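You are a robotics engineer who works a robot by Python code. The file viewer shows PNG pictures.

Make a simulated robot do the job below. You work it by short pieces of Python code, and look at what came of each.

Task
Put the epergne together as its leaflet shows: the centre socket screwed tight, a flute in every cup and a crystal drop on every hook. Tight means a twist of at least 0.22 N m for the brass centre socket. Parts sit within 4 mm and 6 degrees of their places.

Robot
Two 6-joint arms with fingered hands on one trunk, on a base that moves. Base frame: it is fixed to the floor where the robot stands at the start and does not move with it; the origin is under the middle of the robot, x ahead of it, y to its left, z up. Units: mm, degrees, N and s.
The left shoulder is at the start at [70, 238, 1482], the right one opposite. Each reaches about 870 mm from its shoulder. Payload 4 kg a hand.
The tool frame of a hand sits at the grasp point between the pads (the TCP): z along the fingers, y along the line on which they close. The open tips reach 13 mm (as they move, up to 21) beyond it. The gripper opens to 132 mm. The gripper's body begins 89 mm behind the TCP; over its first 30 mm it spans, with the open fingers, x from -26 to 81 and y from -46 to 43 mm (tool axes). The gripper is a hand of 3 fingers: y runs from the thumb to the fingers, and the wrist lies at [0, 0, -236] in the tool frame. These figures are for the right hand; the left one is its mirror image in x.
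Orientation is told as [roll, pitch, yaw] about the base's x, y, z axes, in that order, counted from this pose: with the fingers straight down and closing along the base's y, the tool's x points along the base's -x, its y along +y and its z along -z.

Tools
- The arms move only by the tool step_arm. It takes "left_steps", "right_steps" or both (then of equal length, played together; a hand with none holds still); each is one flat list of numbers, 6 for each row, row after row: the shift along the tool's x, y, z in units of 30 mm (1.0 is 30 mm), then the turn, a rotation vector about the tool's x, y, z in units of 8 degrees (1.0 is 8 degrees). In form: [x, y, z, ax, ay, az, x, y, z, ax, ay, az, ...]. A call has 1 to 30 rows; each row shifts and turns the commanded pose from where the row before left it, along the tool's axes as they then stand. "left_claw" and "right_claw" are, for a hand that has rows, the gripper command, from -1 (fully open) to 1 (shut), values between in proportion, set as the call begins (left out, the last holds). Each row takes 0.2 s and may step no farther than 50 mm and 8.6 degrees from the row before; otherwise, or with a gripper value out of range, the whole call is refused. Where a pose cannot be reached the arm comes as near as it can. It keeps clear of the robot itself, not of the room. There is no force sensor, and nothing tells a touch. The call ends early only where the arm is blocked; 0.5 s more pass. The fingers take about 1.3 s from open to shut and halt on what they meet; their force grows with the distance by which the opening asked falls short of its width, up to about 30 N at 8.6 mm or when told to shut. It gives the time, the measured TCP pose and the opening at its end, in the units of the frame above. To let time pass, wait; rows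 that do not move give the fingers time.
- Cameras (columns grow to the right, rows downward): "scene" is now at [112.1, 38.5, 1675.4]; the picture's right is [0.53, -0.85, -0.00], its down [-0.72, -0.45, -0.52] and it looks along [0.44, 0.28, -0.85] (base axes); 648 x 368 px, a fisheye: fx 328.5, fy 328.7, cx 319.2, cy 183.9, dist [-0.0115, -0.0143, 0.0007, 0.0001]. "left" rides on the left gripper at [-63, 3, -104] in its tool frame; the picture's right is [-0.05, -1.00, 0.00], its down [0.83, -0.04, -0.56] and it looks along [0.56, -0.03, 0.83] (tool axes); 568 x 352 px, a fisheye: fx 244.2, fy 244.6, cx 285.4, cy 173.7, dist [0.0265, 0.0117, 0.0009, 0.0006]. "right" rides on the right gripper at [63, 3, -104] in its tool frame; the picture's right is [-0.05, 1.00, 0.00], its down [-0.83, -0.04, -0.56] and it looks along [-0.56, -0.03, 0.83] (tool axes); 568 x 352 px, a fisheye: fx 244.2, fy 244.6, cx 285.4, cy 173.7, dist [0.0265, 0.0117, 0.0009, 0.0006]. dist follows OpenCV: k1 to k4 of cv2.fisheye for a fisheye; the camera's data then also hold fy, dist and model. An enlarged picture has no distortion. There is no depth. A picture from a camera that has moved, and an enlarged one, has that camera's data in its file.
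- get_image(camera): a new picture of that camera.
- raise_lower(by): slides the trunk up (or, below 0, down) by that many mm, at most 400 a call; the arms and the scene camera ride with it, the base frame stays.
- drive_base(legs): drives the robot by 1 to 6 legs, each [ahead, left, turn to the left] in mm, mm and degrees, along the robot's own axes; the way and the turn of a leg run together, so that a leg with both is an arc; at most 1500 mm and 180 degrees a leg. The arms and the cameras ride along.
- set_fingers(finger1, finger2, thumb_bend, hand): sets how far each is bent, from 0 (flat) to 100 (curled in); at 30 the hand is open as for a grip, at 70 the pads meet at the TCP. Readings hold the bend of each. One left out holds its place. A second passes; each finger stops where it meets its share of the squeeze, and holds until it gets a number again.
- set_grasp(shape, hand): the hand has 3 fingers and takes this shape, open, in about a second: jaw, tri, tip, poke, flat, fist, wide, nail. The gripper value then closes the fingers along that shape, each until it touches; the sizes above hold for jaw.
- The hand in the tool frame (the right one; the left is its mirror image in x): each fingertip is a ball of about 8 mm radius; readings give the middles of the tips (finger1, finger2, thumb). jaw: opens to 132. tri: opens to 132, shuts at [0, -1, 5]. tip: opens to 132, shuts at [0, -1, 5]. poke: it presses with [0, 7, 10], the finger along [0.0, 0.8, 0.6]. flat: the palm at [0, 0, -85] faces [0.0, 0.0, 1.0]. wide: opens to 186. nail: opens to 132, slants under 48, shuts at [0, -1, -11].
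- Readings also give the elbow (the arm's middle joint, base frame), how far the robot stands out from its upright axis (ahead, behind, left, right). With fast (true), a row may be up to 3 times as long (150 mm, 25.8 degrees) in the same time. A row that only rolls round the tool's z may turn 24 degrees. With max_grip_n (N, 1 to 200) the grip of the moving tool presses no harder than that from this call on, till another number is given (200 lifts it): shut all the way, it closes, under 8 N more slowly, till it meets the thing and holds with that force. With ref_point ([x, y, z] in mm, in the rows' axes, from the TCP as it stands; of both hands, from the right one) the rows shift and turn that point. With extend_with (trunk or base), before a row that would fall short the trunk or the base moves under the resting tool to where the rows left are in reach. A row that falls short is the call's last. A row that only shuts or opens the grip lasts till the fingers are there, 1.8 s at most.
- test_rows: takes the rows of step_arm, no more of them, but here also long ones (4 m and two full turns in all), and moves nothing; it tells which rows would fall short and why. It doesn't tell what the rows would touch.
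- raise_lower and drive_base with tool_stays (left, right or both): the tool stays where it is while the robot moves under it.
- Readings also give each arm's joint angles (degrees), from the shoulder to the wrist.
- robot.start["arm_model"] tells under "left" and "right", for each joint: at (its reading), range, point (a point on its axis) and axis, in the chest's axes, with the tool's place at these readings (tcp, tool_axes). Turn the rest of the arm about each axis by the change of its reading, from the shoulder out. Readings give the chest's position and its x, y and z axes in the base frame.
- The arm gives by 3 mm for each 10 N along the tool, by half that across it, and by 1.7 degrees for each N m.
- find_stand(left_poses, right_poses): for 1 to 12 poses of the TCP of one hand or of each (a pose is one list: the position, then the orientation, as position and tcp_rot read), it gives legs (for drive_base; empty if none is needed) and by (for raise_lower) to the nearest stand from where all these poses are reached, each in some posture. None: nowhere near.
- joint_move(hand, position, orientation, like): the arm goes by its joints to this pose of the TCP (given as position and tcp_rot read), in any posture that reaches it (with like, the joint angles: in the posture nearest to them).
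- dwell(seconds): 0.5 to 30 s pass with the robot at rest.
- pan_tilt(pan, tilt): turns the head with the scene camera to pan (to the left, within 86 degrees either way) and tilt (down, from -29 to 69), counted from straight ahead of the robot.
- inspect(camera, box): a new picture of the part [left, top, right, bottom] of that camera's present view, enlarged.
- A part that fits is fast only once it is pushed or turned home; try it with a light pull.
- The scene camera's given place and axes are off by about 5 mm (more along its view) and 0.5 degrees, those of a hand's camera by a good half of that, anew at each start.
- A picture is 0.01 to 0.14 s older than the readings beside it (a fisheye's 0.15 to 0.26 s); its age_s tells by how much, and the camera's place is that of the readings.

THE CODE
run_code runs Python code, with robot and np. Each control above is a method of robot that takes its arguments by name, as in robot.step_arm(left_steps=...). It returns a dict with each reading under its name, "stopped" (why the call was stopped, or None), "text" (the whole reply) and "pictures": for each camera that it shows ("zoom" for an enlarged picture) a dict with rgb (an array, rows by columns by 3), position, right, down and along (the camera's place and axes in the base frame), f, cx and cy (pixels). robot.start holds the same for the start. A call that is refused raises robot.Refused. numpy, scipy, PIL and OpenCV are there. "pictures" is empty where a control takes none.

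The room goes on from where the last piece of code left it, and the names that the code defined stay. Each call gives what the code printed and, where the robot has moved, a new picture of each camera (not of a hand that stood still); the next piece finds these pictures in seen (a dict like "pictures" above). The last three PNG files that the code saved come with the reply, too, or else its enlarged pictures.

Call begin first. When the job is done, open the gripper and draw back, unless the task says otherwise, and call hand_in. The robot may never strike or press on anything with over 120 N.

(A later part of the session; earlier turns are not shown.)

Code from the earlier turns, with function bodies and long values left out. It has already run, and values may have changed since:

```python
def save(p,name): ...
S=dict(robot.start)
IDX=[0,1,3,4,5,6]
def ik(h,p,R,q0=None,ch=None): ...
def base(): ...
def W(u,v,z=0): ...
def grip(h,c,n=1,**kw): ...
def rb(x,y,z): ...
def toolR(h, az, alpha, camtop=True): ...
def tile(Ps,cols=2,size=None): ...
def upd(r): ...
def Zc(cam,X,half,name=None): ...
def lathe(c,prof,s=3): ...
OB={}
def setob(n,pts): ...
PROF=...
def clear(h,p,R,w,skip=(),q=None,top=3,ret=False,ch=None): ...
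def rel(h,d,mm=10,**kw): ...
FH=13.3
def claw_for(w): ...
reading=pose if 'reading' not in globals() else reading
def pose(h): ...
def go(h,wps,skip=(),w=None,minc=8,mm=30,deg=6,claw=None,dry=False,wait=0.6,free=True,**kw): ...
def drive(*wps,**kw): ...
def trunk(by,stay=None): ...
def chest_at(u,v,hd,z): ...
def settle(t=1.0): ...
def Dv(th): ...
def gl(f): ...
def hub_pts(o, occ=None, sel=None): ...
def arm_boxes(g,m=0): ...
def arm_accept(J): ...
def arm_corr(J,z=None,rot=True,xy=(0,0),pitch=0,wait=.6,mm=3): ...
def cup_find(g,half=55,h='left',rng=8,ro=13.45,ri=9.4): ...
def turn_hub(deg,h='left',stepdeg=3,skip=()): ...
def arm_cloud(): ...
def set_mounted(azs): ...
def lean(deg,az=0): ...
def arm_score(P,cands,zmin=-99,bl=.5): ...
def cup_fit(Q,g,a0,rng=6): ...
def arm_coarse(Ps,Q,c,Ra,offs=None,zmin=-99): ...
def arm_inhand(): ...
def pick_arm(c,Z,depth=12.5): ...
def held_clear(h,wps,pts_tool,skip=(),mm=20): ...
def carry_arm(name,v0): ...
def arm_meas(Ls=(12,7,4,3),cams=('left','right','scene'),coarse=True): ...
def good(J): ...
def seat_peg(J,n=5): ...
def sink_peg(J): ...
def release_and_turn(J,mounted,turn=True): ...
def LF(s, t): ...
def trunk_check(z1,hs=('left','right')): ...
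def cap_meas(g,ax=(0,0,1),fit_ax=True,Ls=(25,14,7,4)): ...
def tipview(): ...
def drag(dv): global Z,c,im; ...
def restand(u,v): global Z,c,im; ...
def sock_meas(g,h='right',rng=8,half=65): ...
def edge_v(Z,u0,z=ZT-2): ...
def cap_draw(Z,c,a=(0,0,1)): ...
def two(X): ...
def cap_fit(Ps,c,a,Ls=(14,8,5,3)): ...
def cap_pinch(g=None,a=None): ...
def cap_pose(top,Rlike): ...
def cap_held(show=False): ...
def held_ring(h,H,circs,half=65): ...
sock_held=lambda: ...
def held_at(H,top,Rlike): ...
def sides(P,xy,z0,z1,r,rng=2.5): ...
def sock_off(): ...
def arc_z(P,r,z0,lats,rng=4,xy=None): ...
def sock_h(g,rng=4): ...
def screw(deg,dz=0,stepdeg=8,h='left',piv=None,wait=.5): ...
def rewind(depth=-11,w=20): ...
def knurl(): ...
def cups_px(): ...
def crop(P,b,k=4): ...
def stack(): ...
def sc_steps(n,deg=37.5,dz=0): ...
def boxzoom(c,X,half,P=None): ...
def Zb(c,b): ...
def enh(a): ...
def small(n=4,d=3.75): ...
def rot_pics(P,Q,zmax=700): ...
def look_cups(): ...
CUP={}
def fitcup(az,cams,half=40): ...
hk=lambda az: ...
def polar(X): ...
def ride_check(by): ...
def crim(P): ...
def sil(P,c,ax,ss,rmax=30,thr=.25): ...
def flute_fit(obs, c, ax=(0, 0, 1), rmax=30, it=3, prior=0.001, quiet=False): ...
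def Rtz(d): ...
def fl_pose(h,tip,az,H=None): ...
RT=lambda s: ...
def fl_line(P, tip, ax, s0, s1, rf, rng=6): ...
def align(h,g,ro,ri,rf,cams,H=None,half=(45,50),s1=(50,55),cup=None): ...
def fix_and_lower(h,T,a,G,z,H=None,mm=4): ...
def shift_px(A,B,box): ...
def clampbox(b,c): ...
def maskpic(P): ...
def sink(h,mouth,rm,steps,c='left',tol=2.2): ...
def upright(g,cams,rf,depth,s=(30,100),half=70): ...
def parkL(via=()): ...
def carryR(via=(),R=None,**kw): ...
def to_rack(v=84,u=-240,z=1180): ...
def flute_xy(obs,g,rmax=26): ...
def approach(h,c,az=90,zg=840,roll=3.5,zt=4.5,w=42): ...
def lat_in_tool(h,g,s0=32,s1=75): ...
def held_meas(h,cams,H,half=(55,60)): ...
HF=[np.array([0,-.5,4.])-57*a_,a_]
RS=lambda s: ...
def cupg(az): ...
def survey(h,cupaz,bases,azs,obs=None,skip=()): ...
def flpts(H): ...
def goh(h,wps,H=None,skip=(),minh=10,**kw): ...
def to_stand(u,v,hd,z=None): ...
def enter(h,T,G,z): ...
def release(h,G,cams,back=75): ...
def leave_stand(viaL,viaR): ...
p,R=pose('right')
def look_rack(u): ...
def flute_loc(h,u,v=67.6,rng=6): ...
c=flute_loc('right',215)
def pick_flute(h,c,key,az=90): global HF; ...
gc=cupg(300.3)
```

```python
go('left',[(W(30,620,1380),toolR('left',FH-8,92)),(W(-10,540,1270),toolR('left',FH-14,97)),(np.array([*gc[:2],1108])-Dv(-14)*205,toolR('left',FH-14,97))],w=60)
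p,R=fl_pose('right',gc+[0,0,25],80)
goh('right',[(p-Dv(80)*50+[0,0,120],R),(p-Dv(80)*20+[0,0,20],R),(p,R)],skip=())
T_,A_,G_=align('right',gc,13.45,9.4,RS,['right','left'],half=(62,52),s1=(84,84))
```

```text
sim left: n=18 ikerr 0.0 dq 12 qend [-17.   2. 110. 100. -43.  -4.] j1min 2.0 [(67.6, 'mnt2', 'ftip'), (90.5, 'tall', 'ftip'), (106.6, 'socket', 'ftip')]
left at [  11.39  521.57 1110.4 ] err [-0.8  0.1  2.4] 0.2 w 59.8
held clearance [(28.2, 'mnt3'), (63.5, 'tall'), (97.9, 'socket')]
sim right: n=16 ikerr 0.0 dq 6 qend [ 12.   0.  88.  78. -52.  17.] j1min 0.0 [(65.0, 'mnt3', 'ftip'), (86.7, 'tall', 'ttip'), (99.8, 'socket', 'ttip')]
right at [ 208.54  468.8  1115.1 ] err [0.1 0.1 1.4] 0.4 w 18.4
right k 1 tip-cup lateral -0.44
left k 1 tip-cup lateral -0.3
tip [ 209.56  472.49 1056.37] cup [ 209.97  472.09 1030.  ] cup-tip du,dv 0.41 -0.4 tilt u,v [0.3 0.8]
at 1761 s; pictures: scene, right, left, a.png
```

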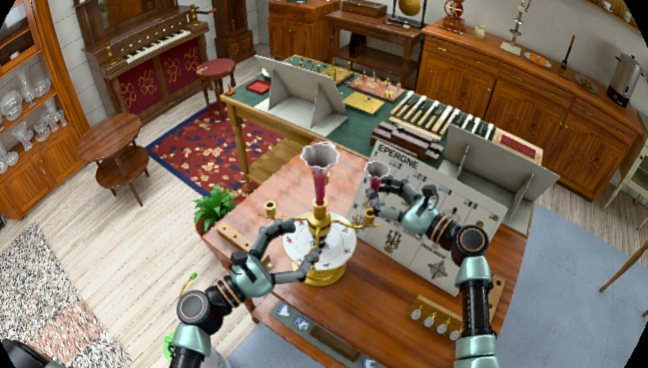

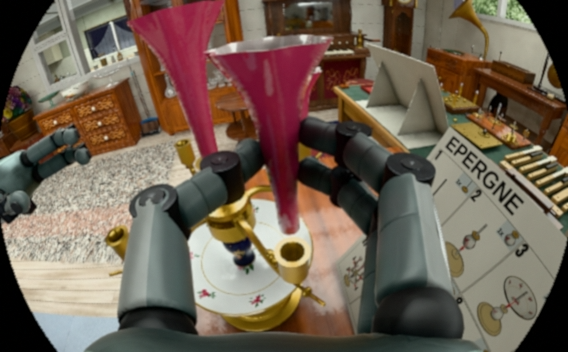

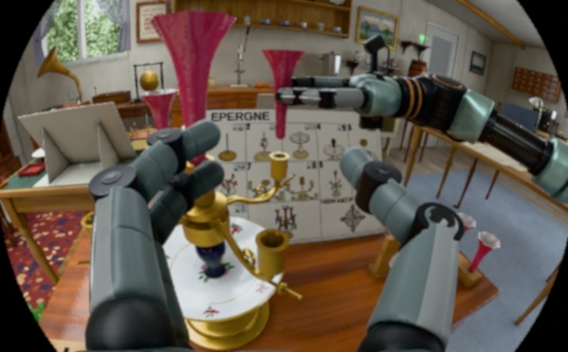

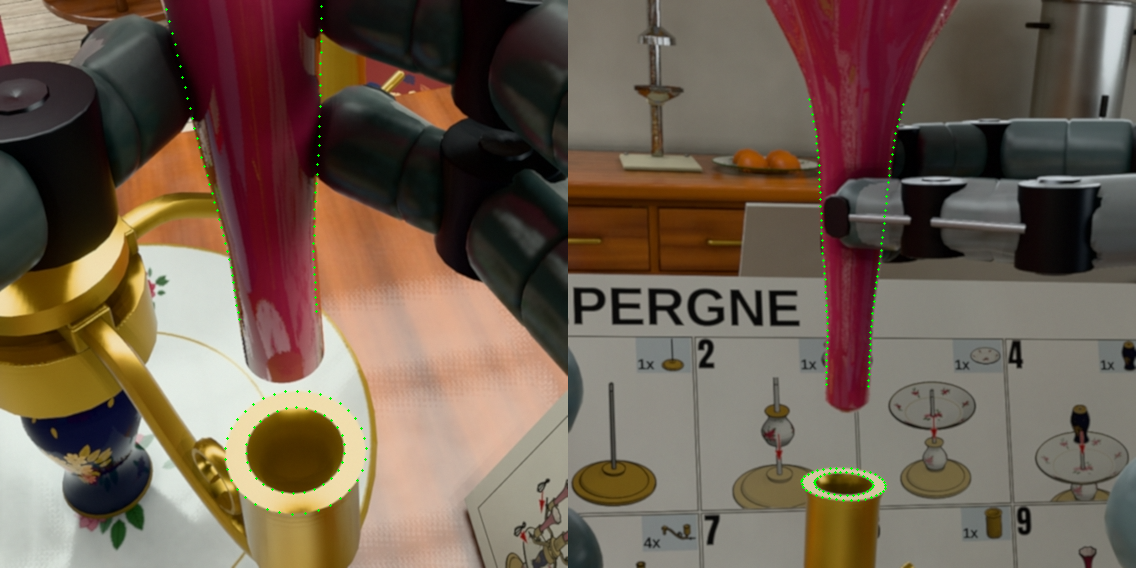

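```python
fix_and_lower('right',T_,A_,G_,1037)
T_,A_,G_=align('right',G_,13.45,9.4,RS,['right','left'],half=(62,52),s1=(84,84))
if np.linalg.norm((G_-T_)[:2])<2.5:
    enter('right',T_,G_,1018); save(tile([Zc('right',G_+[0,0,5],35),Zc('left',G_+[0,0,15],45)],2),'b.png')
```

```text
right k 0.985 tip-cup lateral 0.1
left k 1 tip-cup lateral 0.35
tip [ 209.55  471.94 1037.35] cup [ 209.5   472.32 1030.  ] cup-tip du,dv -0.05 0.38 tilt u,v [-0.5 -0.3]
at 1767 s; pictures: scene, right, a.png, b.png
```

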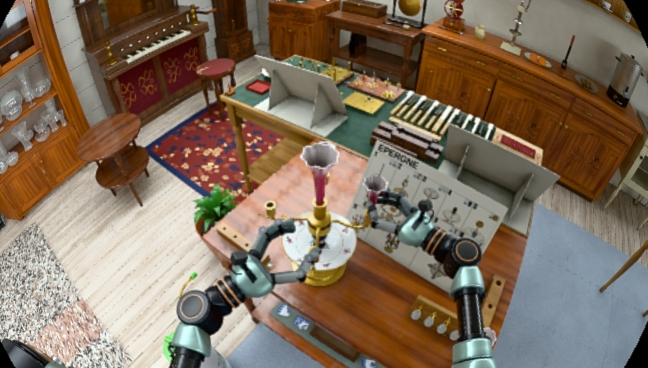

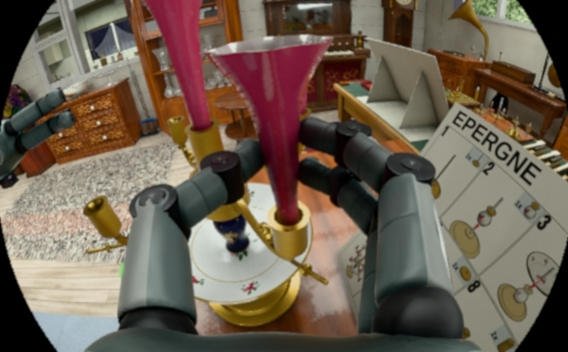

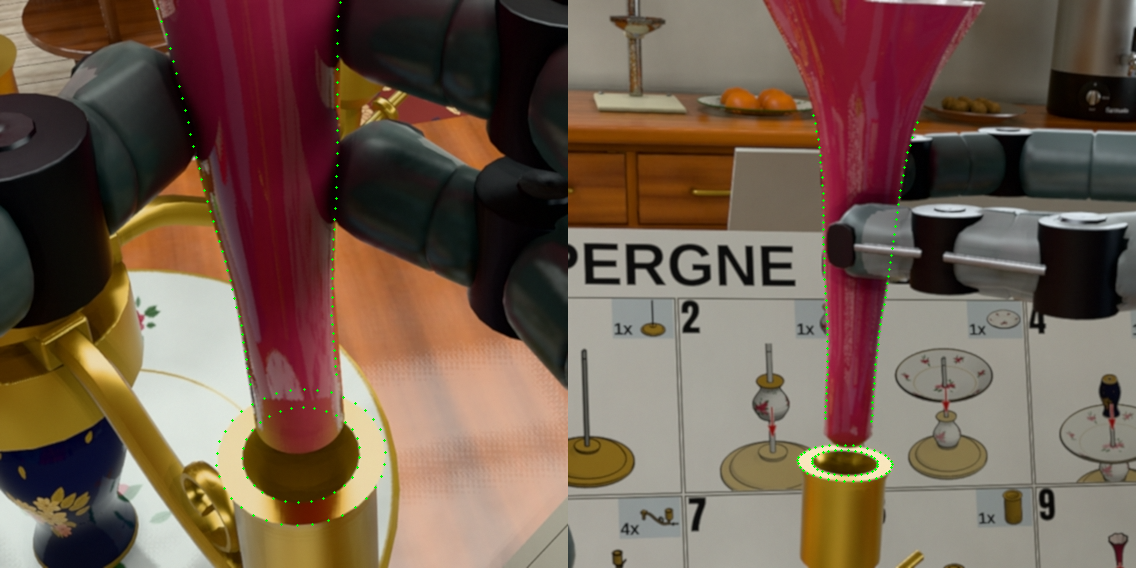

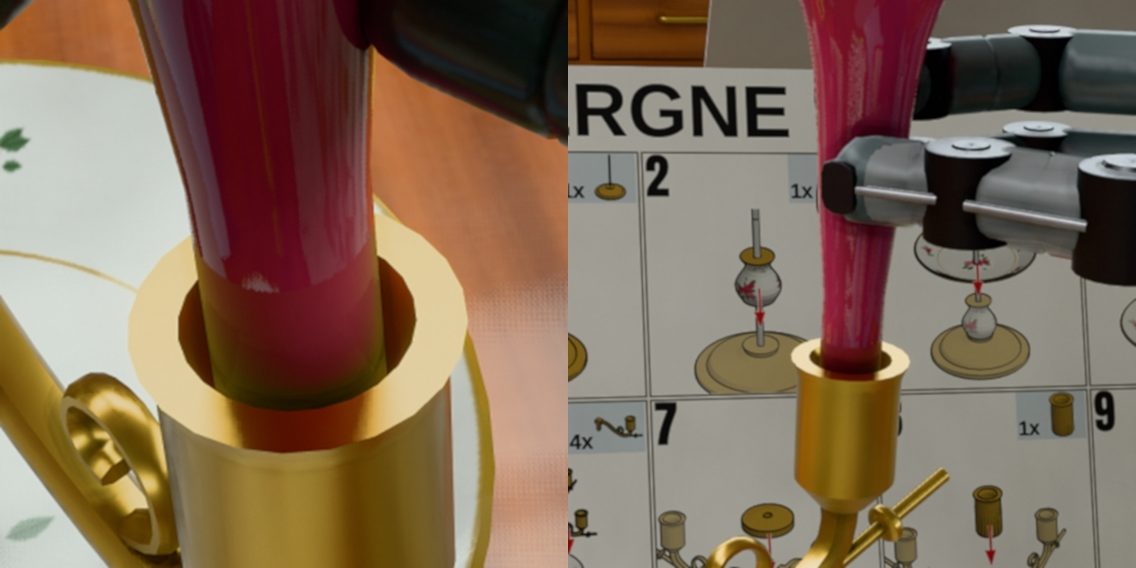

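```python
p,R=reading('right'); Z0,Z=sink('right',p+R@(HF[0]+112*HF[1]),27,[5,4,2,2,2,2],c='left',tol=1.3); print('tip z',(reading('right')[0]+reading('right')[1]@HF[0])[2])
release('right',G_,['right','left']); setob('fl300',lathe([*G_[:2],1004],PROF['flute'])); CUP[300]=G_.copy()
```

```text
hand 5 flute 4.6 side -0.9 0.98 w 18.4 dz -0.5
hand 9 flute 8.6 side -0.2 0.97 w 18.4 dz -0.1
hand 11 flute 11.2 side -1.0 0.95 w 18.4 dz -1.2
hand 13 flute 13.0 side -1.0 0.94 w 18.4 dz -0.9
hand 15 flute 14.7 side -0.3 0.94 w 18.4 dz -0.2
hand 17 flute 15.1 side -0.4 0.94 w 17.6 dz 0.2
bottomed
tip z 1000.1617035374662
right width 26.8 bend [62.0, 62.0, 62.0] tips [[12.0, 21.1, 4.8], [-11.7, 20.7, 4.8], [0.0, -22.4, 4.3]]
right width 42.7 bend [57.0, 57.0, 57.0] tips [[12.4, 28.8, 5.3], [-12.2, 29.5, 4.6], [0.5, -29.8, 3.9]]
sim right: n=8 ikerr 0.0 dq 2 qend [  3.  10.  91.  93. -50.   9.] j1min 1.0 [(19.2, 'mnt3', 'ftip'), (86.9, 'socket', 'ttip'), (94.3, 'tall', 'ttip')]
right at [ 193.27  394.21 1079.4 ] err [-2.6 -0.1  0.5] 0.2 w 42.7
right offset 1.5 slope 0.2 1
left offset -0.5 slope 0.5 0.985
tilt u,v [ 0.1 -0.6]
at 1782 s; pictures: scene, right, a.png
```

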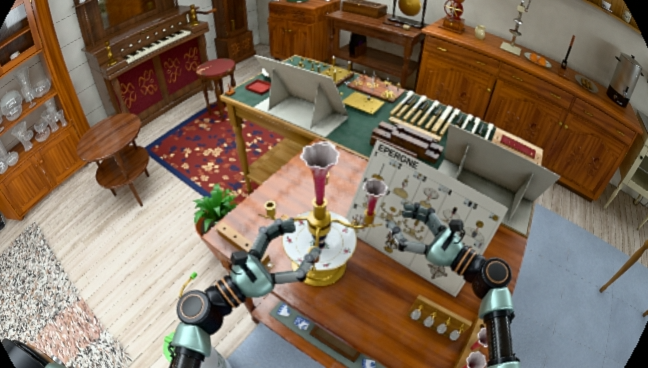

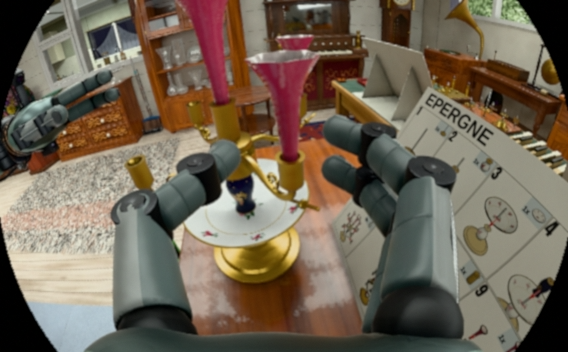

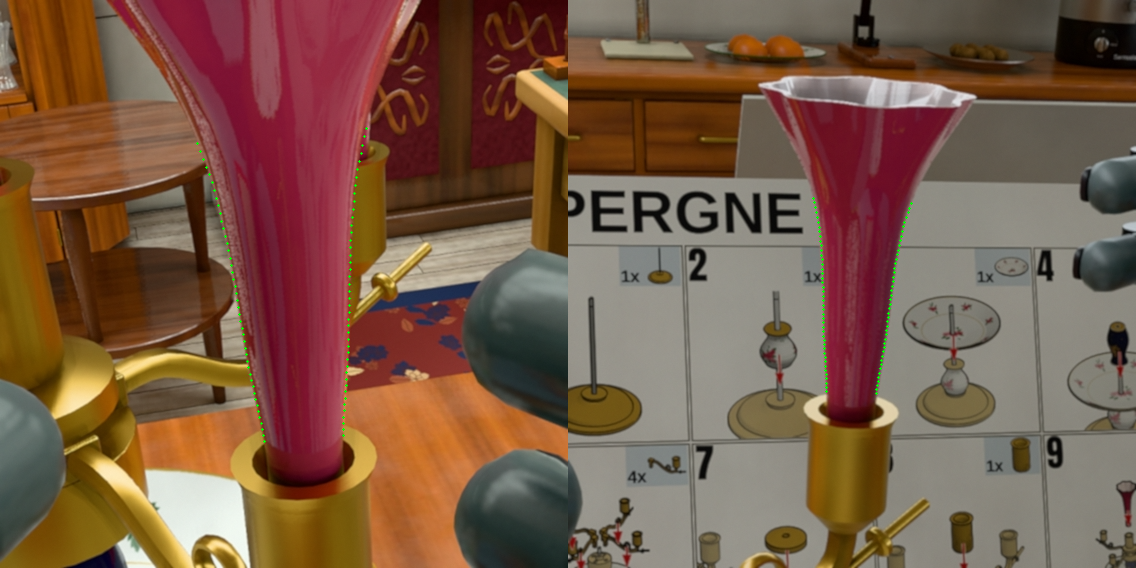

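```python
survey('right',120,[(-400,350,50,1400),(-380,350,60,1400),(-400,340,70,1400)],(55,62,70),obs=[(-10,220,1105,97),(-25,200,1105,97)],skip=('mnt1',))
survey('right',210,[(-420,250,35,1420),(-450,250,35,1420)],(80,90,100),obs=[(0,200,1105,97),(-12,200,1105,97)],skip=('mnt2',))
```

```text
(-400, 350, 50, 1400) 55 0.0 [-16. -13. 108.  50. -10.  30.] [(22.9, 'mnt2', 'flange'), (24.8, 'socket', 'fbase'), (31.4, 'tall', 'fbase')]
(-400, 350, 50, 1400) 62 0.0 [-15.  -6. 108.  61. -15.  26.] [(10.4, 'mnt2', 'flange'), (20.6, 'socket', 'fbase'), (27.4, 'tall', 'fbase')]
(-400, 350, 50, 1400) 70 0.0 [-13.   2. 107.  73. -21.  21.] [(3.4, 'mnt2', 'flange'), (18.3, 'socket', 'fbase'), (25.3, 'tall', 'fbase')]
   obs -10 0.0 [-13.  -2. 108.  94. -60.   1.] [(203.0, 'mnt1', 'ftip'), (231.7, 'mnt2', 'ttip')]
   obs -25 0.0 [  7.   3.  86.  99. -75.   2.] [(180.6, 'mnt1', 'ftip'), (250.3, 'mnt2', 'ttip')]
(-380, 350, 60, 1400) 55 0.0 [-24.  -5. 116. 139.   5. -52.] [(22.9, 'mnt2', 'flange'), (24.8, 'socket', 'fbase'), (31.4, 'tall', 'fbase')]
(-380, 350, 60, 1400) 62 0.0 [-24.   3. 116.  12.  -4.  83.] [(10.4, 'mnt2', 'flange'), (20.6, 'socket', 'fbase'), (27.4, 'tall', 'fbase')]
(-380, 350, 60, 1400) 70 0.0 [-24.  12. 115.  70.  -6.  32.] [(3.4, 'mnt2', 'flange'), (18.3, 'socket', 'fbase'), (25.3, 'tall', 'fbase')]
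   obs -10 0.0 [ -9. -11. 103.  86. -72.   2.] [(203.0, 'mnt1', 'ftip'), (231.7, 'mnt2', 'ttip')]
   obs -25 0.0 [ 13.  -6.  79.  91. -84.   1.] [(180.6, 'mnt1', 'ftip'), (250.3, 'mnt2', 'ttip')]
(-400, 340, 70, 1400) 55 0.0 [-29.  13. 118. 104.  21.  -0.] [(22.9, 'mnt2', 'flange'), (24.8, 'socket', 'fbase'), (31.4, 'tall', 'fbase')]
(-400, 340, 70, 1400) 62 0.0 [-31.  21. 118. 102.  18.   9.] [(10.4, 'mnt2', 'flange'), (20.6, 'socket', 'fbase'), (27.4, 'tall', 'fbase')]
(-400, 340, 70, 1400) 70 0.0 [-33.  31. 116.  90.  15.  29.] [(3.4, 'mnt2', 'flange'), (18.3, 'socket', 'fbase'), (25.3, 'tall', 'fbase')]
   obs -10 0.0 [ -1. -23.  91.  74. -80.  -1.] [(203.0, 'mnt1', 'ftip'), (231.7, 'mnt2', 'ttip')]
   obs -25 0.0 [ 23. -17.  60.  82. -87.  -5.] [(180.6, 'mnt1', 'ftip'), (250.3, 'mnt2', 'ttip')]
(-420, 250, 35, 1420) 80 0.0 [ -9.  -4. 100.  82. -46.   6.] [(75.8, 'socket', 'ftip'), (80.5, 'cap', 'ftip'), (81.7, 'tall', 'ftip')]
(-420, 250, 35, 1420) 90 0.0 [ -3.   1.  94.  88. -55.   5.] [(72.5, 'socket', 'ftip'), (77.8, 'cap', 'ftip'), (78.4, 'tall', 'ftip')]
(-420, 250, 35, 1420) 100 0.0 [  3.   5.  87.  92. -65.   3.] [(70.0, 'socket', 'ftip'), (72.5, 'fl300', 'fbase'), (75.7, 'cap', 'ftip')]
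   obs 0 0.0 [-43. -12. 121. 104. -45. -24.] [(186.6, 'mnt2', 'ftip'), (255.6, 'mnt1', 'ftip')]
   obs -12 0.0 [-32.   9. 117. 113. -45. -15.] [(187.6, 'mnt2', 'ftip'), (229.4, 'mnt1', 'ftip')]
(-450, 250, 35, 1420) 80 0.0 [ -5.  -0.  96.  85. -45.   6.] [(75.8, 'socket', 'ftip'), (80.5, 'cap', 'ftip'), (81.7, 'tall', 'ftip')]
(-450, 250, 35, 1420) 90 0.0 [  1.   4.  89.  91. -55.   4.] [(72.5, 'socket', 'ftip'), (77.8, 'cap', 'ftip'), (78.4, 'tall', 'ftip')]
(-450, 250, 35, 1420) 100 0.0 [  8.   7.  81.  94. -66.   2.] [(70.0, 'socket', 'ftip'), (72.5, 'fl300', 'fbase'), (75.7, 'cap', 'ftip')]
   obs 0 0.0 [-39. -16. 119.  97. -46. -22.] [(186.6, 'mnt2', 'ftip'), (255.6, 'mnt1', 'ftip')]
   obs -12 0.0 [-27.   4. 114. 106. -46. -11.] [(187.6, 'mnt2', 'ftip'), (229.4, 'mnt1', 'ftip')]
at 1782 s; pictures: none, as the robot has not moved
```

```python
for B in ((-430,-30,0,1280),(-400,-30,0,1250),(-430,-30,0,1330)):
    for az in (-35,-45):
        R=toolR('left',FH+az,90); p=W(66.8,67.3,840)
        for back in (0,110):
            q,e=ik('left',p-R[:,2]*back,R,S['left_joint angles'],chest_at(*B)); print(B,az,back,round(e,1),q[IDX].round(0),clear('left',p-R[:,2]*back,R,42,('flute0',),q,ch=chest_at(*B),ret=True)[:2])
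HFl=[np.array([58.5,-.5,3.5]),np.array([-1.,0,0])]
g=cupg(120.3)
for B in ((-380,330,30,1420),(-400,300,35,1420),(-400,330,35,1420)):
    ch=chest_at(*B)
    for az in (-5,-15):
        p,R=fl_pose('left',g-[0,0,25],az,HFl); q,e=ik('left',p,R,S['left_joint angles'],ch); print(B,az,round(e,1),q[IDX].round(0),clear('left',p,R,42,('mnt1',),q,ch=ch,ret=True)[:2])
    for az,dist in ((84,260),(84,230)):
        p=np.array([*g[:2],1125])-Dv(az)*dist; R=toolR('right',FH+az,97); q,e=ik('right',p,R,S['right_joint angles'],ch); print('   obs',round(e,1),q[IDX].round(0),clear('right',p,R,42,(),q,ch=ch,ret=True)[:2])
```

```text
(-430, -30, 0, 1280) -35 0 0.0 [-16.  -1.  88. 113. -39. -29.] [(14.1, 'fluterack', 'ftip'), (26.0, 'droprack', 'fmid')]
(-430, -30, 0, 1280) -35 110 0.0 [-30.  11.  97. 131. -40. -38.] [(38.4, 'table', 'fmid'), (68.9, 'fluterack', 'ftip')]
(-430, -30, 0, 1280) -45 0 0.0 [-11.   4.  84. 110. -48. -23.] [(14.1, 'fluterack', 'ftip'), (18.9, 'droprack', 'fmid')]
(-430, -30, 0, 1280) -45 110 0.0 [-24.  18.  91. 129. -49. -31.] [(34.5, 'table', 'fbase'), (71.3, 'fluterack', 'ftip')]
(-400, -30, 0, 1250) -35 0 0.0 [-22.  -1.  99. 108. -37. -23.] [(14.1, 'fluterack', 'ftip'), (26.0, 'droprack', 'fmid')]
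(-400, -30, 0, 1250) -35 110 0.0 [-38.  13. 106. 133. -37. -38.] [(38.4, 'table', 'fmid'), (68.9, 'fluterack', 'ftip')]
(-400, -30, 0, 1250) -45 0 0.0 [-18.   5.  95. 107. -46. -18.] [(14.1, 'fluterack', 'ftip'), (18.9, 'droprack', 'fmid')]
(-400, -30, 0, 1250) -45 110 0.0 [-31.  21. 101. 132. -45. -31.] [(34.5, 'table', 'fbase'), (71.3, 'fluterack', 'ftip')]
(-430, -30, 0, 1330) -35 0 0.0 [-11.  -1.  74. 123. -43. -42.] [(14.1, 'fluterack', 'ftip'), (26.0, 'droprack', 'fmid')]
(-430, -30, 0, 1330) -35 110 0.0 [-25.   9.  83. 135. -47. -46.] [(38.4, 'table', 'fmid'), (68.9, 'fluterack', 'ftip')]
(-430, -30, 0, 1330) -45 0 0.0 [ -6.   3.  69. 117. -52. -35.] [(14.1, 'fluterack', 'ftip'), (18.9, 'droprack', 'fmid')]
(-430, -30, 0, 1330) -45 110 0.0 [-19.  15.  77. 130. -56. -39.] [(34.5, 'table', 'fbase'), (71.3, 'fluterack', 'ftip')]
(-380, 330, 30, 1420) -5 0.0 [ -5.  -5.  94.  86. -35.  -2.] [(73.0, 'socket', 'ttip'), (80.4, 'tall', 'ttip')]
(-380, 330, 30, 1420) -15 0.0 [ -0.   0.  89.  91. -45.  -2.] [(76.8, 'socket', 'ttip'), (84.2, 'tall', 'ttip')]
   obs 0.0 [-23.  24. 112. 125. -46. -11.] [(91.6, 'fl300', 'ftip'), (115.2, 'mnt2', 'ftip')]
   obs 0.0 [-20.  17. 111. 115. -48.  -5.] [(74.8, 'fl300', 'fbase'), (99.5, 'mnt2', 'ftip')]
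(-400, 300, 35, 1420) -5 0.0 [  4.  -8.  83.  85. -39.  -4.] [(73.0, 'socket', 'ttip'), (80.4, 'tall', 'ttip')]
(-400, 300, 35, 1420) -15 0.0 [ 10.  -3.  77.  90. -49.  -4.] [(76.8, 'socket', 'ttip'), (84.2, 'tall', 'ttip')]
   obs 0.0 [-23.  26. 111. 129. -41. -14.] [(91.6, 'fl300', 'ftip'), (115.2, 'mnt2', 'ftip')]
   obs 0.0 [-19.  20. 110. 119. -43.  -8.] [(74.8, 'fl300', 'fbase'), (99.5, 'mnt2', 'ftip')]
(-400, 330, 35, 1420) -5 0.0 [  1. -12.  86.  81. -39.  -4.] [(73.0, 'socket', 'ttip'), (80.4, 'tall', 'ttip')]
(-400, 330, 35, 1420) -15 0.0 [  7.  -7.  81.  86. -49.  -4.] [(76.8, 'socket', 'ttip'), (84.2, 'tall', 'ttip')]
   obs 0.0 [-27.  34. 112. 142. -40. -23.] [(91.6, 'fl300', 'ftip'), (115.2, 'mnt2', 'ftip')]
   obs 0.0 [-23.  27. 111. 130. -41. -14.] [(74.8, 'fl300', 'fbase'), (99.5, 'mnt2', 'ftip')]
at 1782 s; pictures: none, as the robot has not moved
```

```python
hd=base()[2]; cz=S['chest position'][2]
go('left',[(W(-20,540,1180),None),(rb(520,200,cz-190),toolR('left',hd-45,90))])
p,R=pose('right'); go('right',[(p-R[:,2]*30+[0,0,90],None),(rb(520,-140,cz-190),toolR('right',hd+80,90))])
assert ride_check(1478-cz)>20; trunk(1478-cz)
b=base(); drive([*W(-430,204)[:2],b[2]],[*W(-430,-30)[:2],b[2]],[*W(-430,-30)[:2],13.3]); upd(robot.pan_tilt(pan=8,tilt=52))
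assert ride_check(-198)>25; trunk(-198)
Rl=toolR('left',FH-40,88); pl=W(66.8,67.3,845)-Rl[:,2]*108
go('left',[(pl+[0,0,120],Rl),(pl,Rl)],claw=claw_for(42),w=60)
c=flute_loc('left',67.5)
```

```text
sim left: n=7 ikerr 0.0 dq 8 qend [-12.  46. 121. 113. -25.  24.] j1min 2.0 [(94.7, 'mnt2', 'ftip'), (104.6, 'tall', 'ftip'), (126.5, 'socket', 'ftip')]
left at [ -20.5   640.08 1219.2 ] err [-2.3  3.  -0.6] 0.2 w 59.8
sim right: n=9 ikerr 0.0 dq 7 qend [ 14.  25.  96. 112. -78.  20.] j1min 10.0 [(51.5, 'fl300', 'ftip'), (87.4, 'mnt3', 'ftip'), (157.3, 'tall', 'ttip')]
right at [ 149.77  341.91 1218.9 ] err [-0.7 -0.1 -0.9] 0.3 w 42.5
left (132.3, 'tall', 'ttip')
right (121.0, 'fl300', 'ftip')
chest z 1474.6 L [ -20.92  638.74 1288.6 ] R [ 149.52  341.26 1285.7 ]
base [-425.87  -28.9 ] -0.5 t 1793.6
left (141.7, 'mnt2', 'wrist')
right (272.6, 'flute0', 'ttip')
chest z 1278.4 L [  93.59  165.1  1089.4 ] R [  88.22 -175.4  1088.9 ]
sim left: n=10 ikerr 0.0 dq 7 qend [-30.  16.  99. 128. -40. -31.] j1min 16.0 [(45.8, 'table', 'fmid'), (73.8, 'flute0', 'ftip'), (75.2, 'fluterack', 'ftip')]
left at [-15.78 138.85 849.8 ] err [-0.4  2.1  1. ] 0.1 w 41.7
flute [ 67.43  67.2  783.  ] slope 0.1 k 0.985 mouth [ 71.5  68.1 894. ]
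at 1801 s; pictures: scene, right, left, a.png
```

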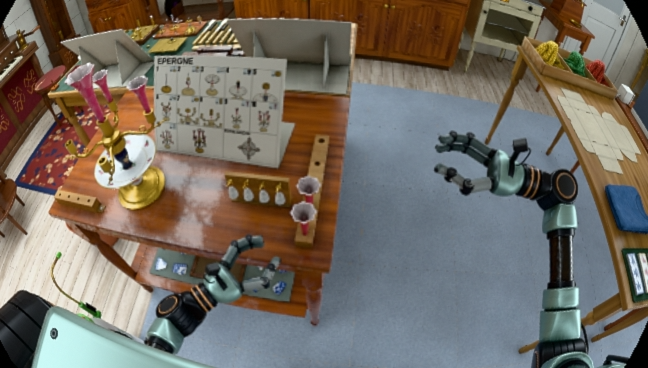

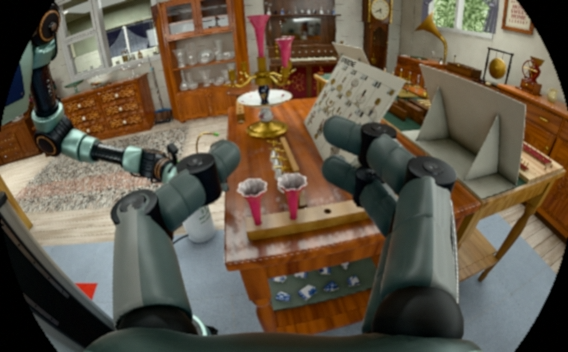

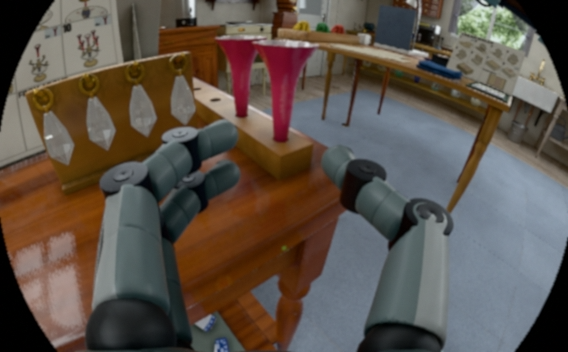

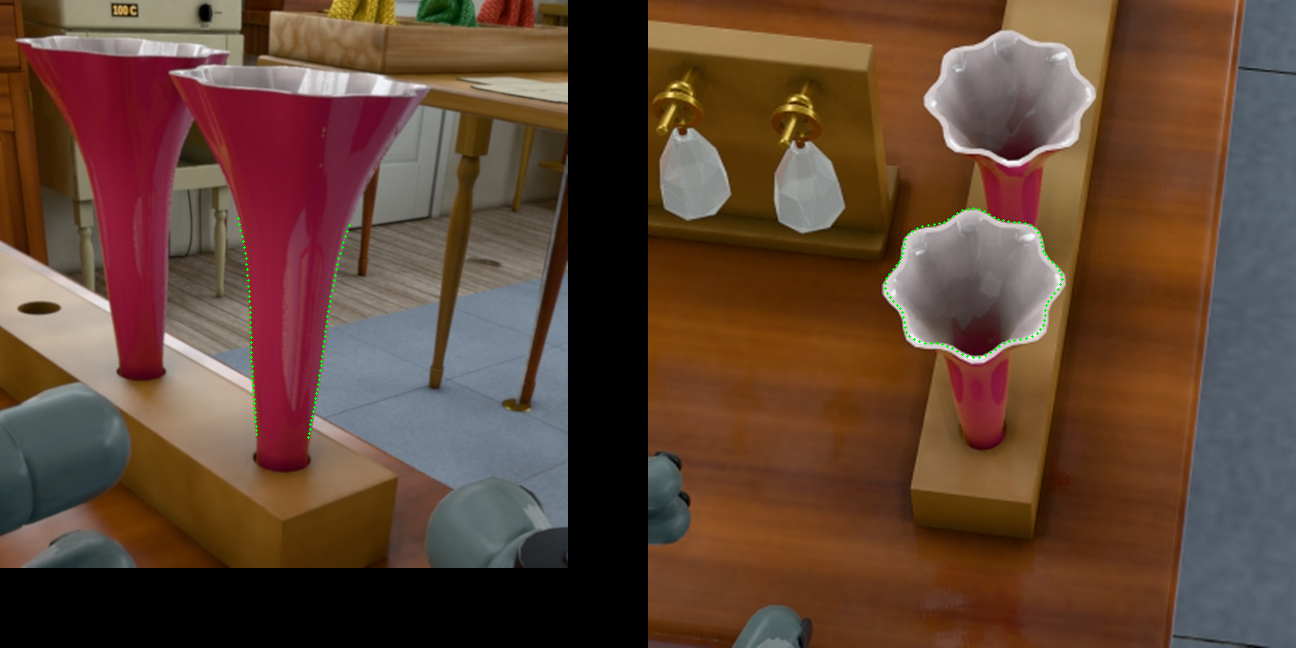

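```python
DZ=[Zc('left',W(150,v,850),42) for v in (140,180)]+[Zc('right',W(150,160,850),60),Zc('scene',W(150,200,850),85)]
save(tile(DZ,2),'c.png')
pick_flute('left',c,'flute0',az=-40); held_meas('left',['left','right'],HF,half=(55,70))
```

```text
left width 41.7 bend [57.0, 57.0, 57.0] tips [[-11.7, 28.9, 4.5], [11.7, 29.5, 4.2], [0.3, -29.9, 3.9]]
sim left: n=2 ikerr 0.0 dq 5 qend [-21.   8.  92. 121. -43. -26.] j1min 8.0 [(28.6, 'fluterack', 'ftip'), (31.1, 'table', 'fbase'), (38.5, 'flute0', 'ftip')]
left at [ 27.02 101.71 839.9 ] err [ 0.9 -0.5 -0.1] 0.2 w 41.7
sim left: n=7 ikerr 0.0 dq 1 qend [-15.   3.  88. 113. -42. -23.] j1min 3.0 [(10.5, 'flute0', 'ttip'), (12.3, 'fluterack', 'ftip'), (23.5, 'droprack', 'fmid')]
left at [ 63.93  70.07 839.3 ] err [-0.5 -0.3 -0.7] 0.2 w 41.7
in tool [-1.09  1.24  5.64] k 1.03 slope 0.1
left width 26.7 bend [62.0, 62.0, 62.0] tips [[-12.2, 21.9, 4.9], [11.6, 20.8, 5.5], [0.5, -22.9, 4.1]]
left width 19.3 bend [65.0, 66.0, 65.0] tips [[-12.1, 16.5, 5.0], [12.1, 15.2, 3.2], [-0.1, -13.8, 2.1]]
19.1
tip [58.4  2.3  5. ] axis [-1.   -0.07  0.01] at pads [ 0.  -2.   5.3] w 18.6
at 1817 s; pictures: scene, right, left, c.png, b.png, a.png
```

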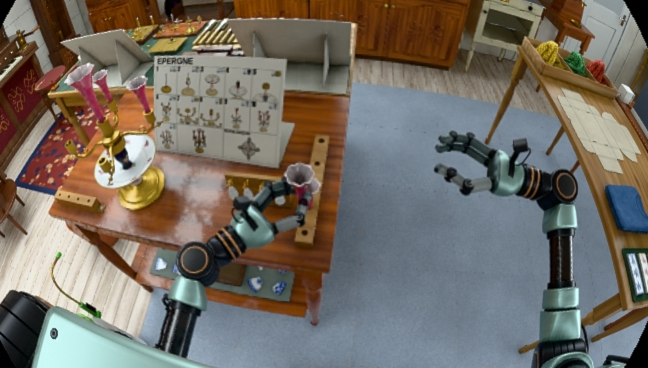

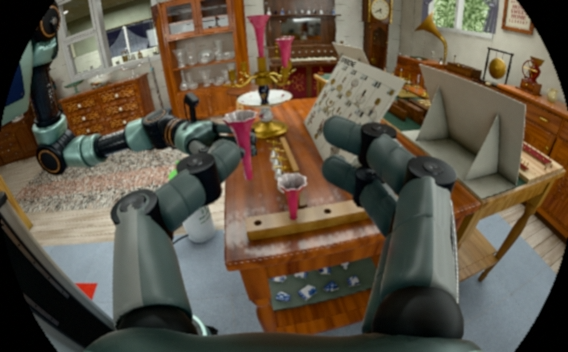

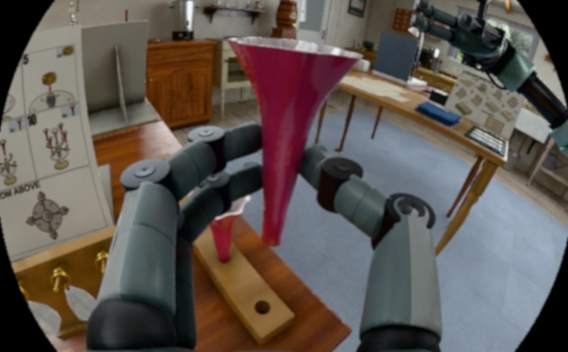

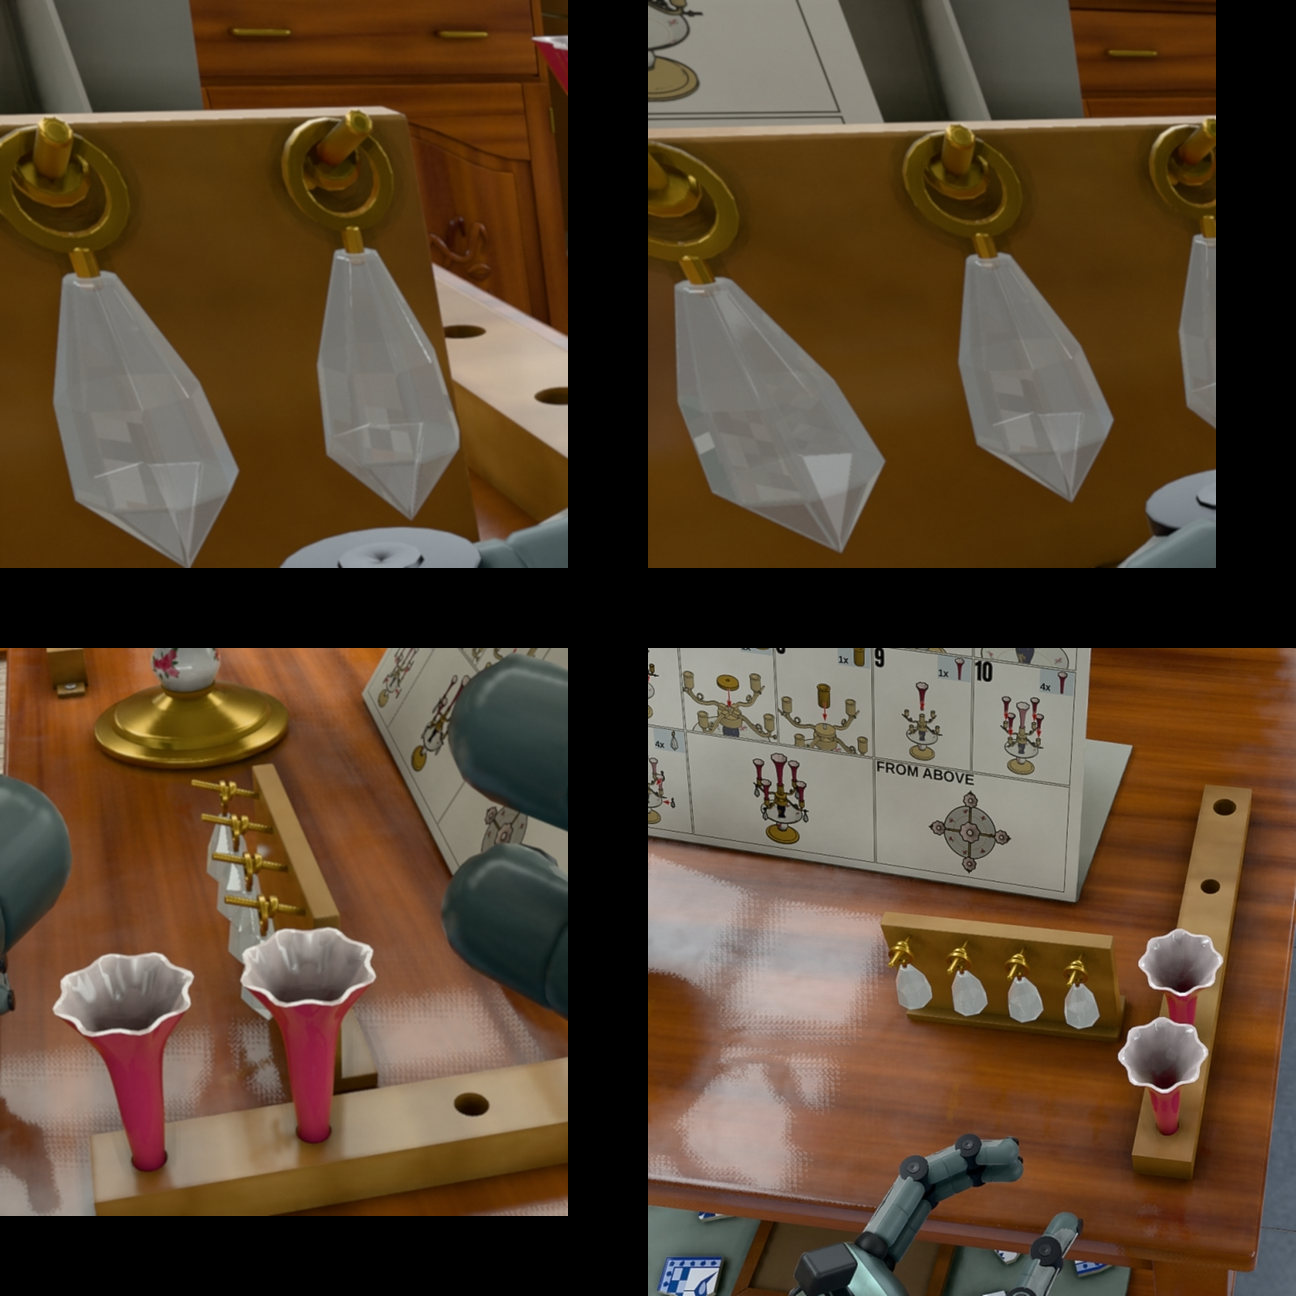

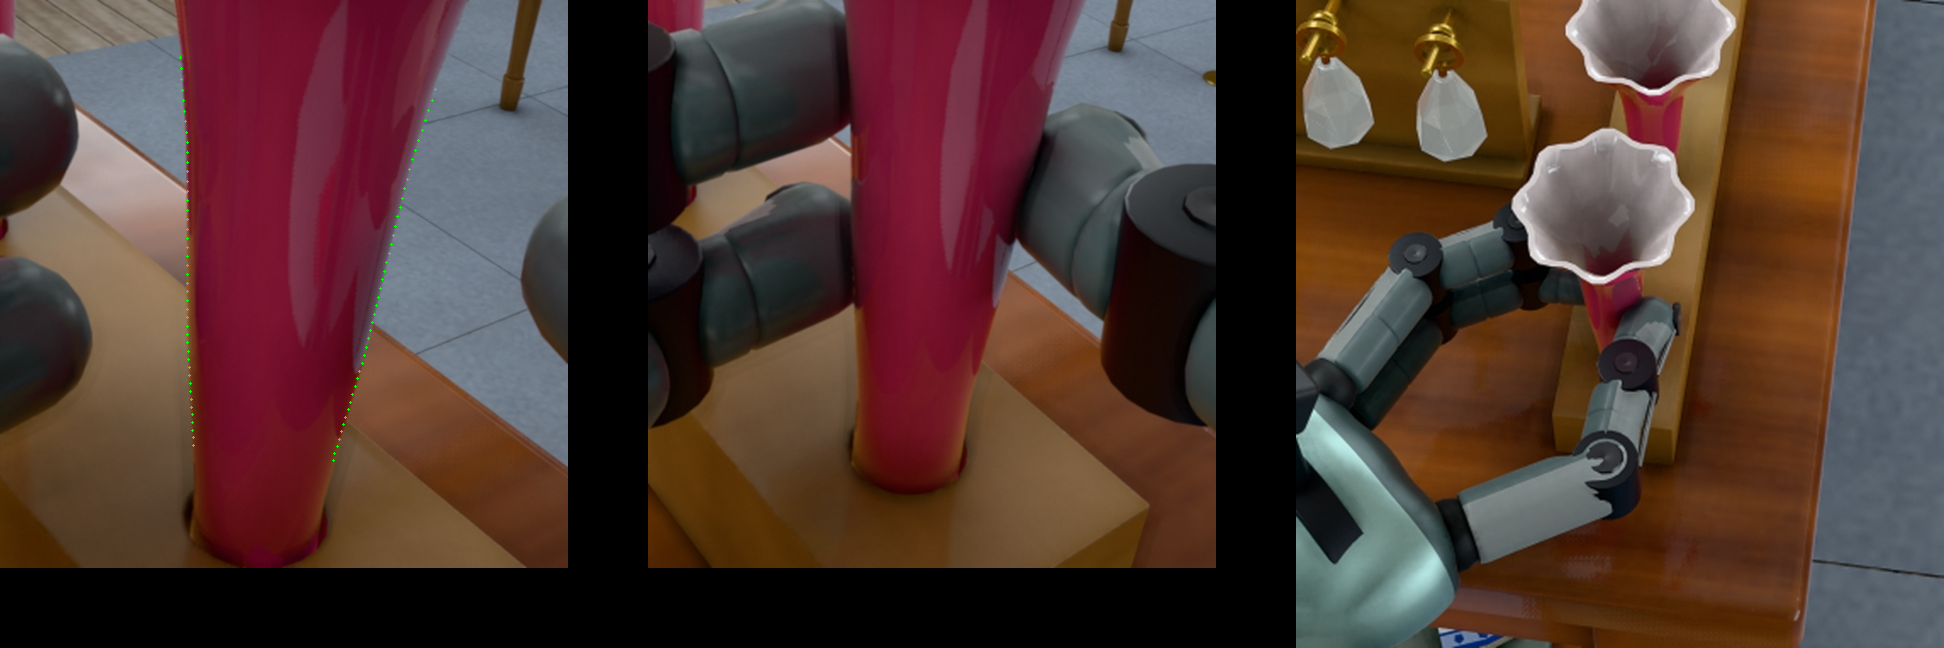

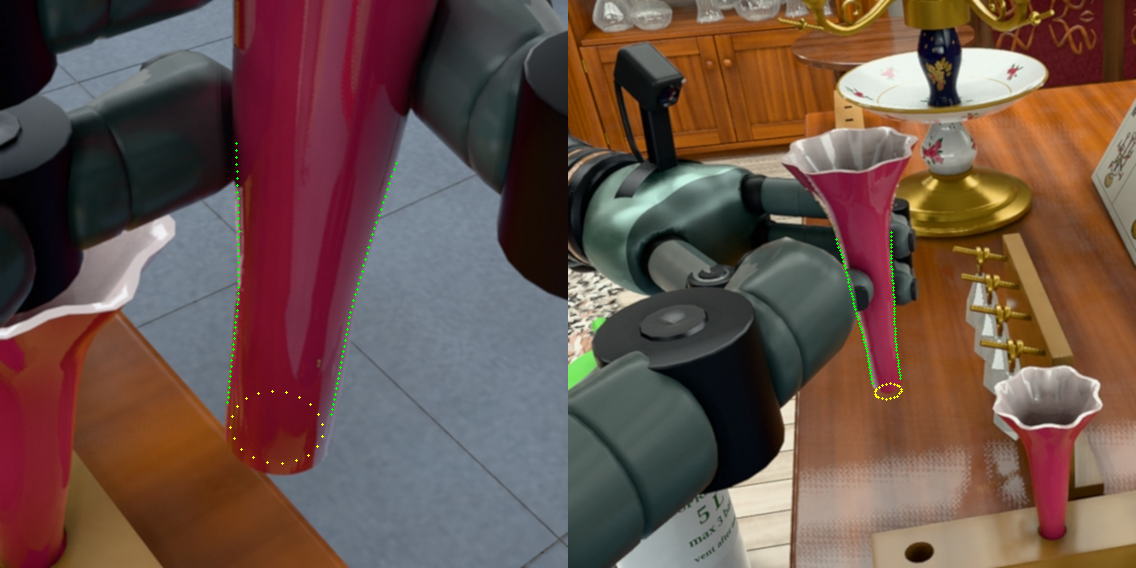

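```python
HF[0]=HF[0]-1.0*HF[1]
trunk(1478-S['chest position'][2]); goh('left',[(rb(520,200,1292),fl_pose('left',[0,0,0],-45)[1])])
b=base(); drive([*W(-430,-30)[:2],43.3],[*W(-420,330)[:2],43.3],[*W(-380,330)[:2],43.3]); upd(robot.pan_tilt(pan=0,tilt=45)); trunk(1420-S['chest position'][2],stay='both')
gc=cupg(120.3)
go('right',[(W(90,400,1260),toolR('right',FH+90,95)),(np.array([*gc[:2],1125])-Dv(84)*250,toolR('right',FH+84,97))],w=42)
p,R=fl_pose('left',gc+[0,0,25],-15)
goh('left',[(p-Dv(-15)*60+[0,0,100],R),(p-Dv(-15)*20+[0,0,20],R),(p,R)],skip=())
T_,A_,G_=align('left',gc,13.45,9.4,RS,['left','right'],half=(62,52),s1=(84,84))
```

```text
chest z 1477.8 L [  65.37   69.63 1168.5 ] R [  88.08 -177.73 1286.7 ]
held clearance [(230.2, 'flute1'), (245.9, 'droprack'), (318.9, 'fluterack')]
sim left: n=8 ikerr 0.0 dq 7 qend [-12.  46. 122. 113. -24.  29.] j1min 5.0 [(241.6, 'tall', 'wrist'), (266.3, 'flute1', 'fmid'), (267.9, 'mnt2', 'wrist')]
left at [  95.88  168.26 1292.1 ] err [-0.4  1.7  0.1] 0.3 w 18.2
base [-381.07  325.8 ] 29.8 t 1829.2
chest z 1418.4 L [ -26.48  762.13 1292.9 ] R [ 141.57  461.51 1289.  ]
sim right: n=9 ikerr 0.0 dq 20 qend [-22.  21. 112. 120. -47.  -8.] j1min 21.0 [(86.8, 'fl300', 'ftip'), (96.4, 'tall', 'ftip'), (109.3, 'mnt2', 'ftip')]
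right at [  63.16  434.11 1122.6 ] err [-1.2  3.2 -2.4] 0.2 w 42.5
held clearance [(28.2, 'mnt1'), (63.5, 'tall'), (97.9, 'socket')]
sim left: n=13 ikerr 0.0 dq 16 qend [ -1.   1.  99.  84. -45.  15.] j1min 1.0 [(64.7, 'mnt1', 'fmid'), (89.5, 'tall', 'ttip'), (103.2, 'socket', 'ttip')]
left at [  85.52  683.46 1114.2 ] err [ 0.3  0.9 -0.2] 0.3 w 18.5
left k 1.03 tip-cup lateral -1.65
right k 0.985 tip-cup lateral -1.84
tip [  87.39  681.43 1054.78] cup [  89.06  679.18 1030.  ] cup-tip du,dv 1.66 -2.25 tilt u,v [-2.9  1.2]
at 1839 s; pictures: scene, right, left, a.png
```

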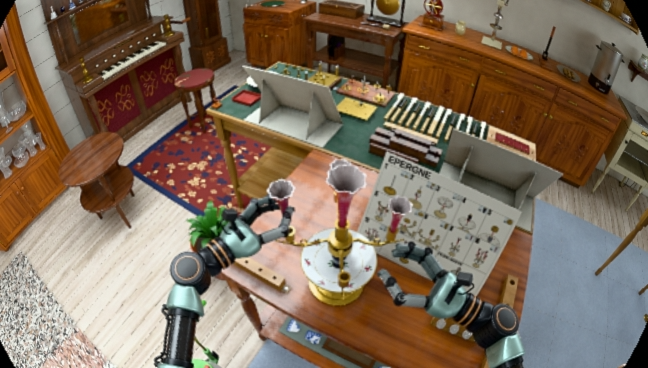

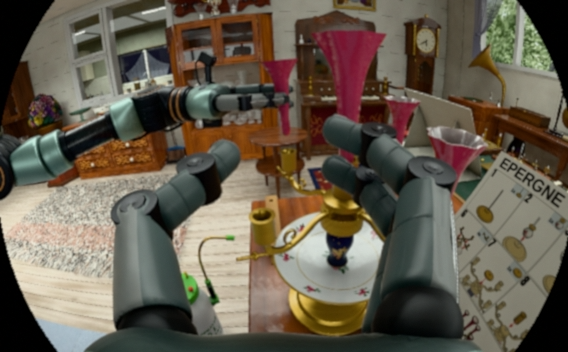

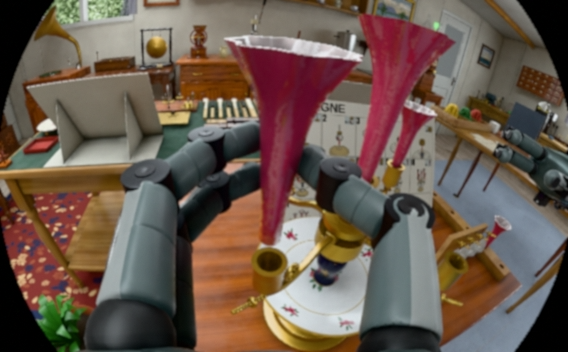

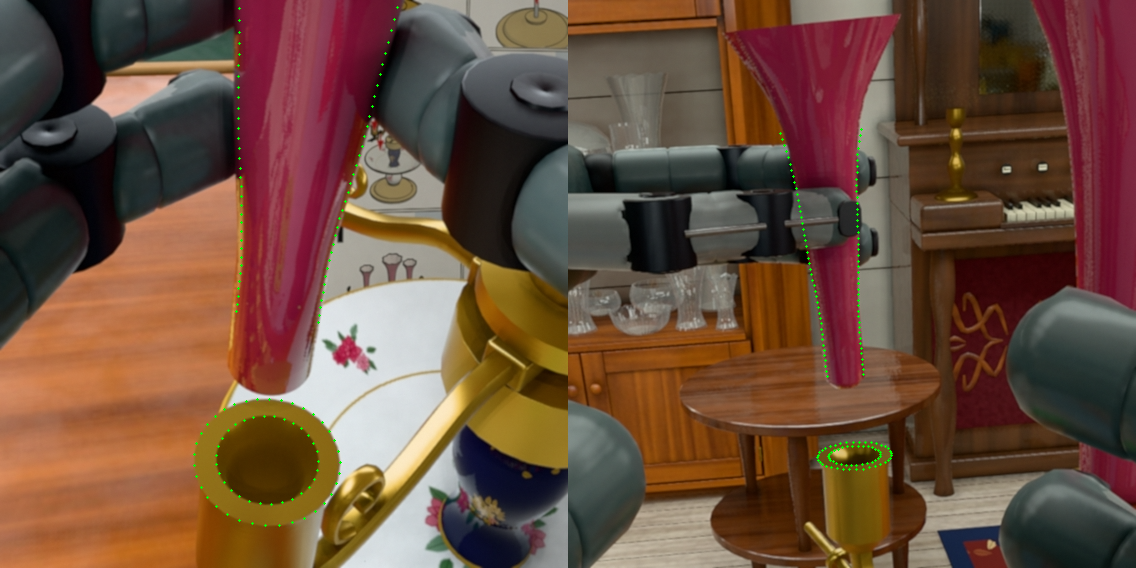

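```python
fix_and_lower('left',T_,A_,G_,1037)
T_,A_,G_=align('left',G_,13.45,9.4,RS,['left','right'],half=(62,52),s1=(84,84)); print(S['left_width'])
```

```text
left k 0.985 tip-cup lateral 0.71
right k 1 tip-cup lateral -0.73
tip [  88.11  678.85 1037.14] cup [  88.89  679.35 1030.  ] cup-tip du,dv 0.78 0.5 tilt u,v [ 0.8 -0.3]
17.6
at 1842 s; pictures: scene, left, a.png
```

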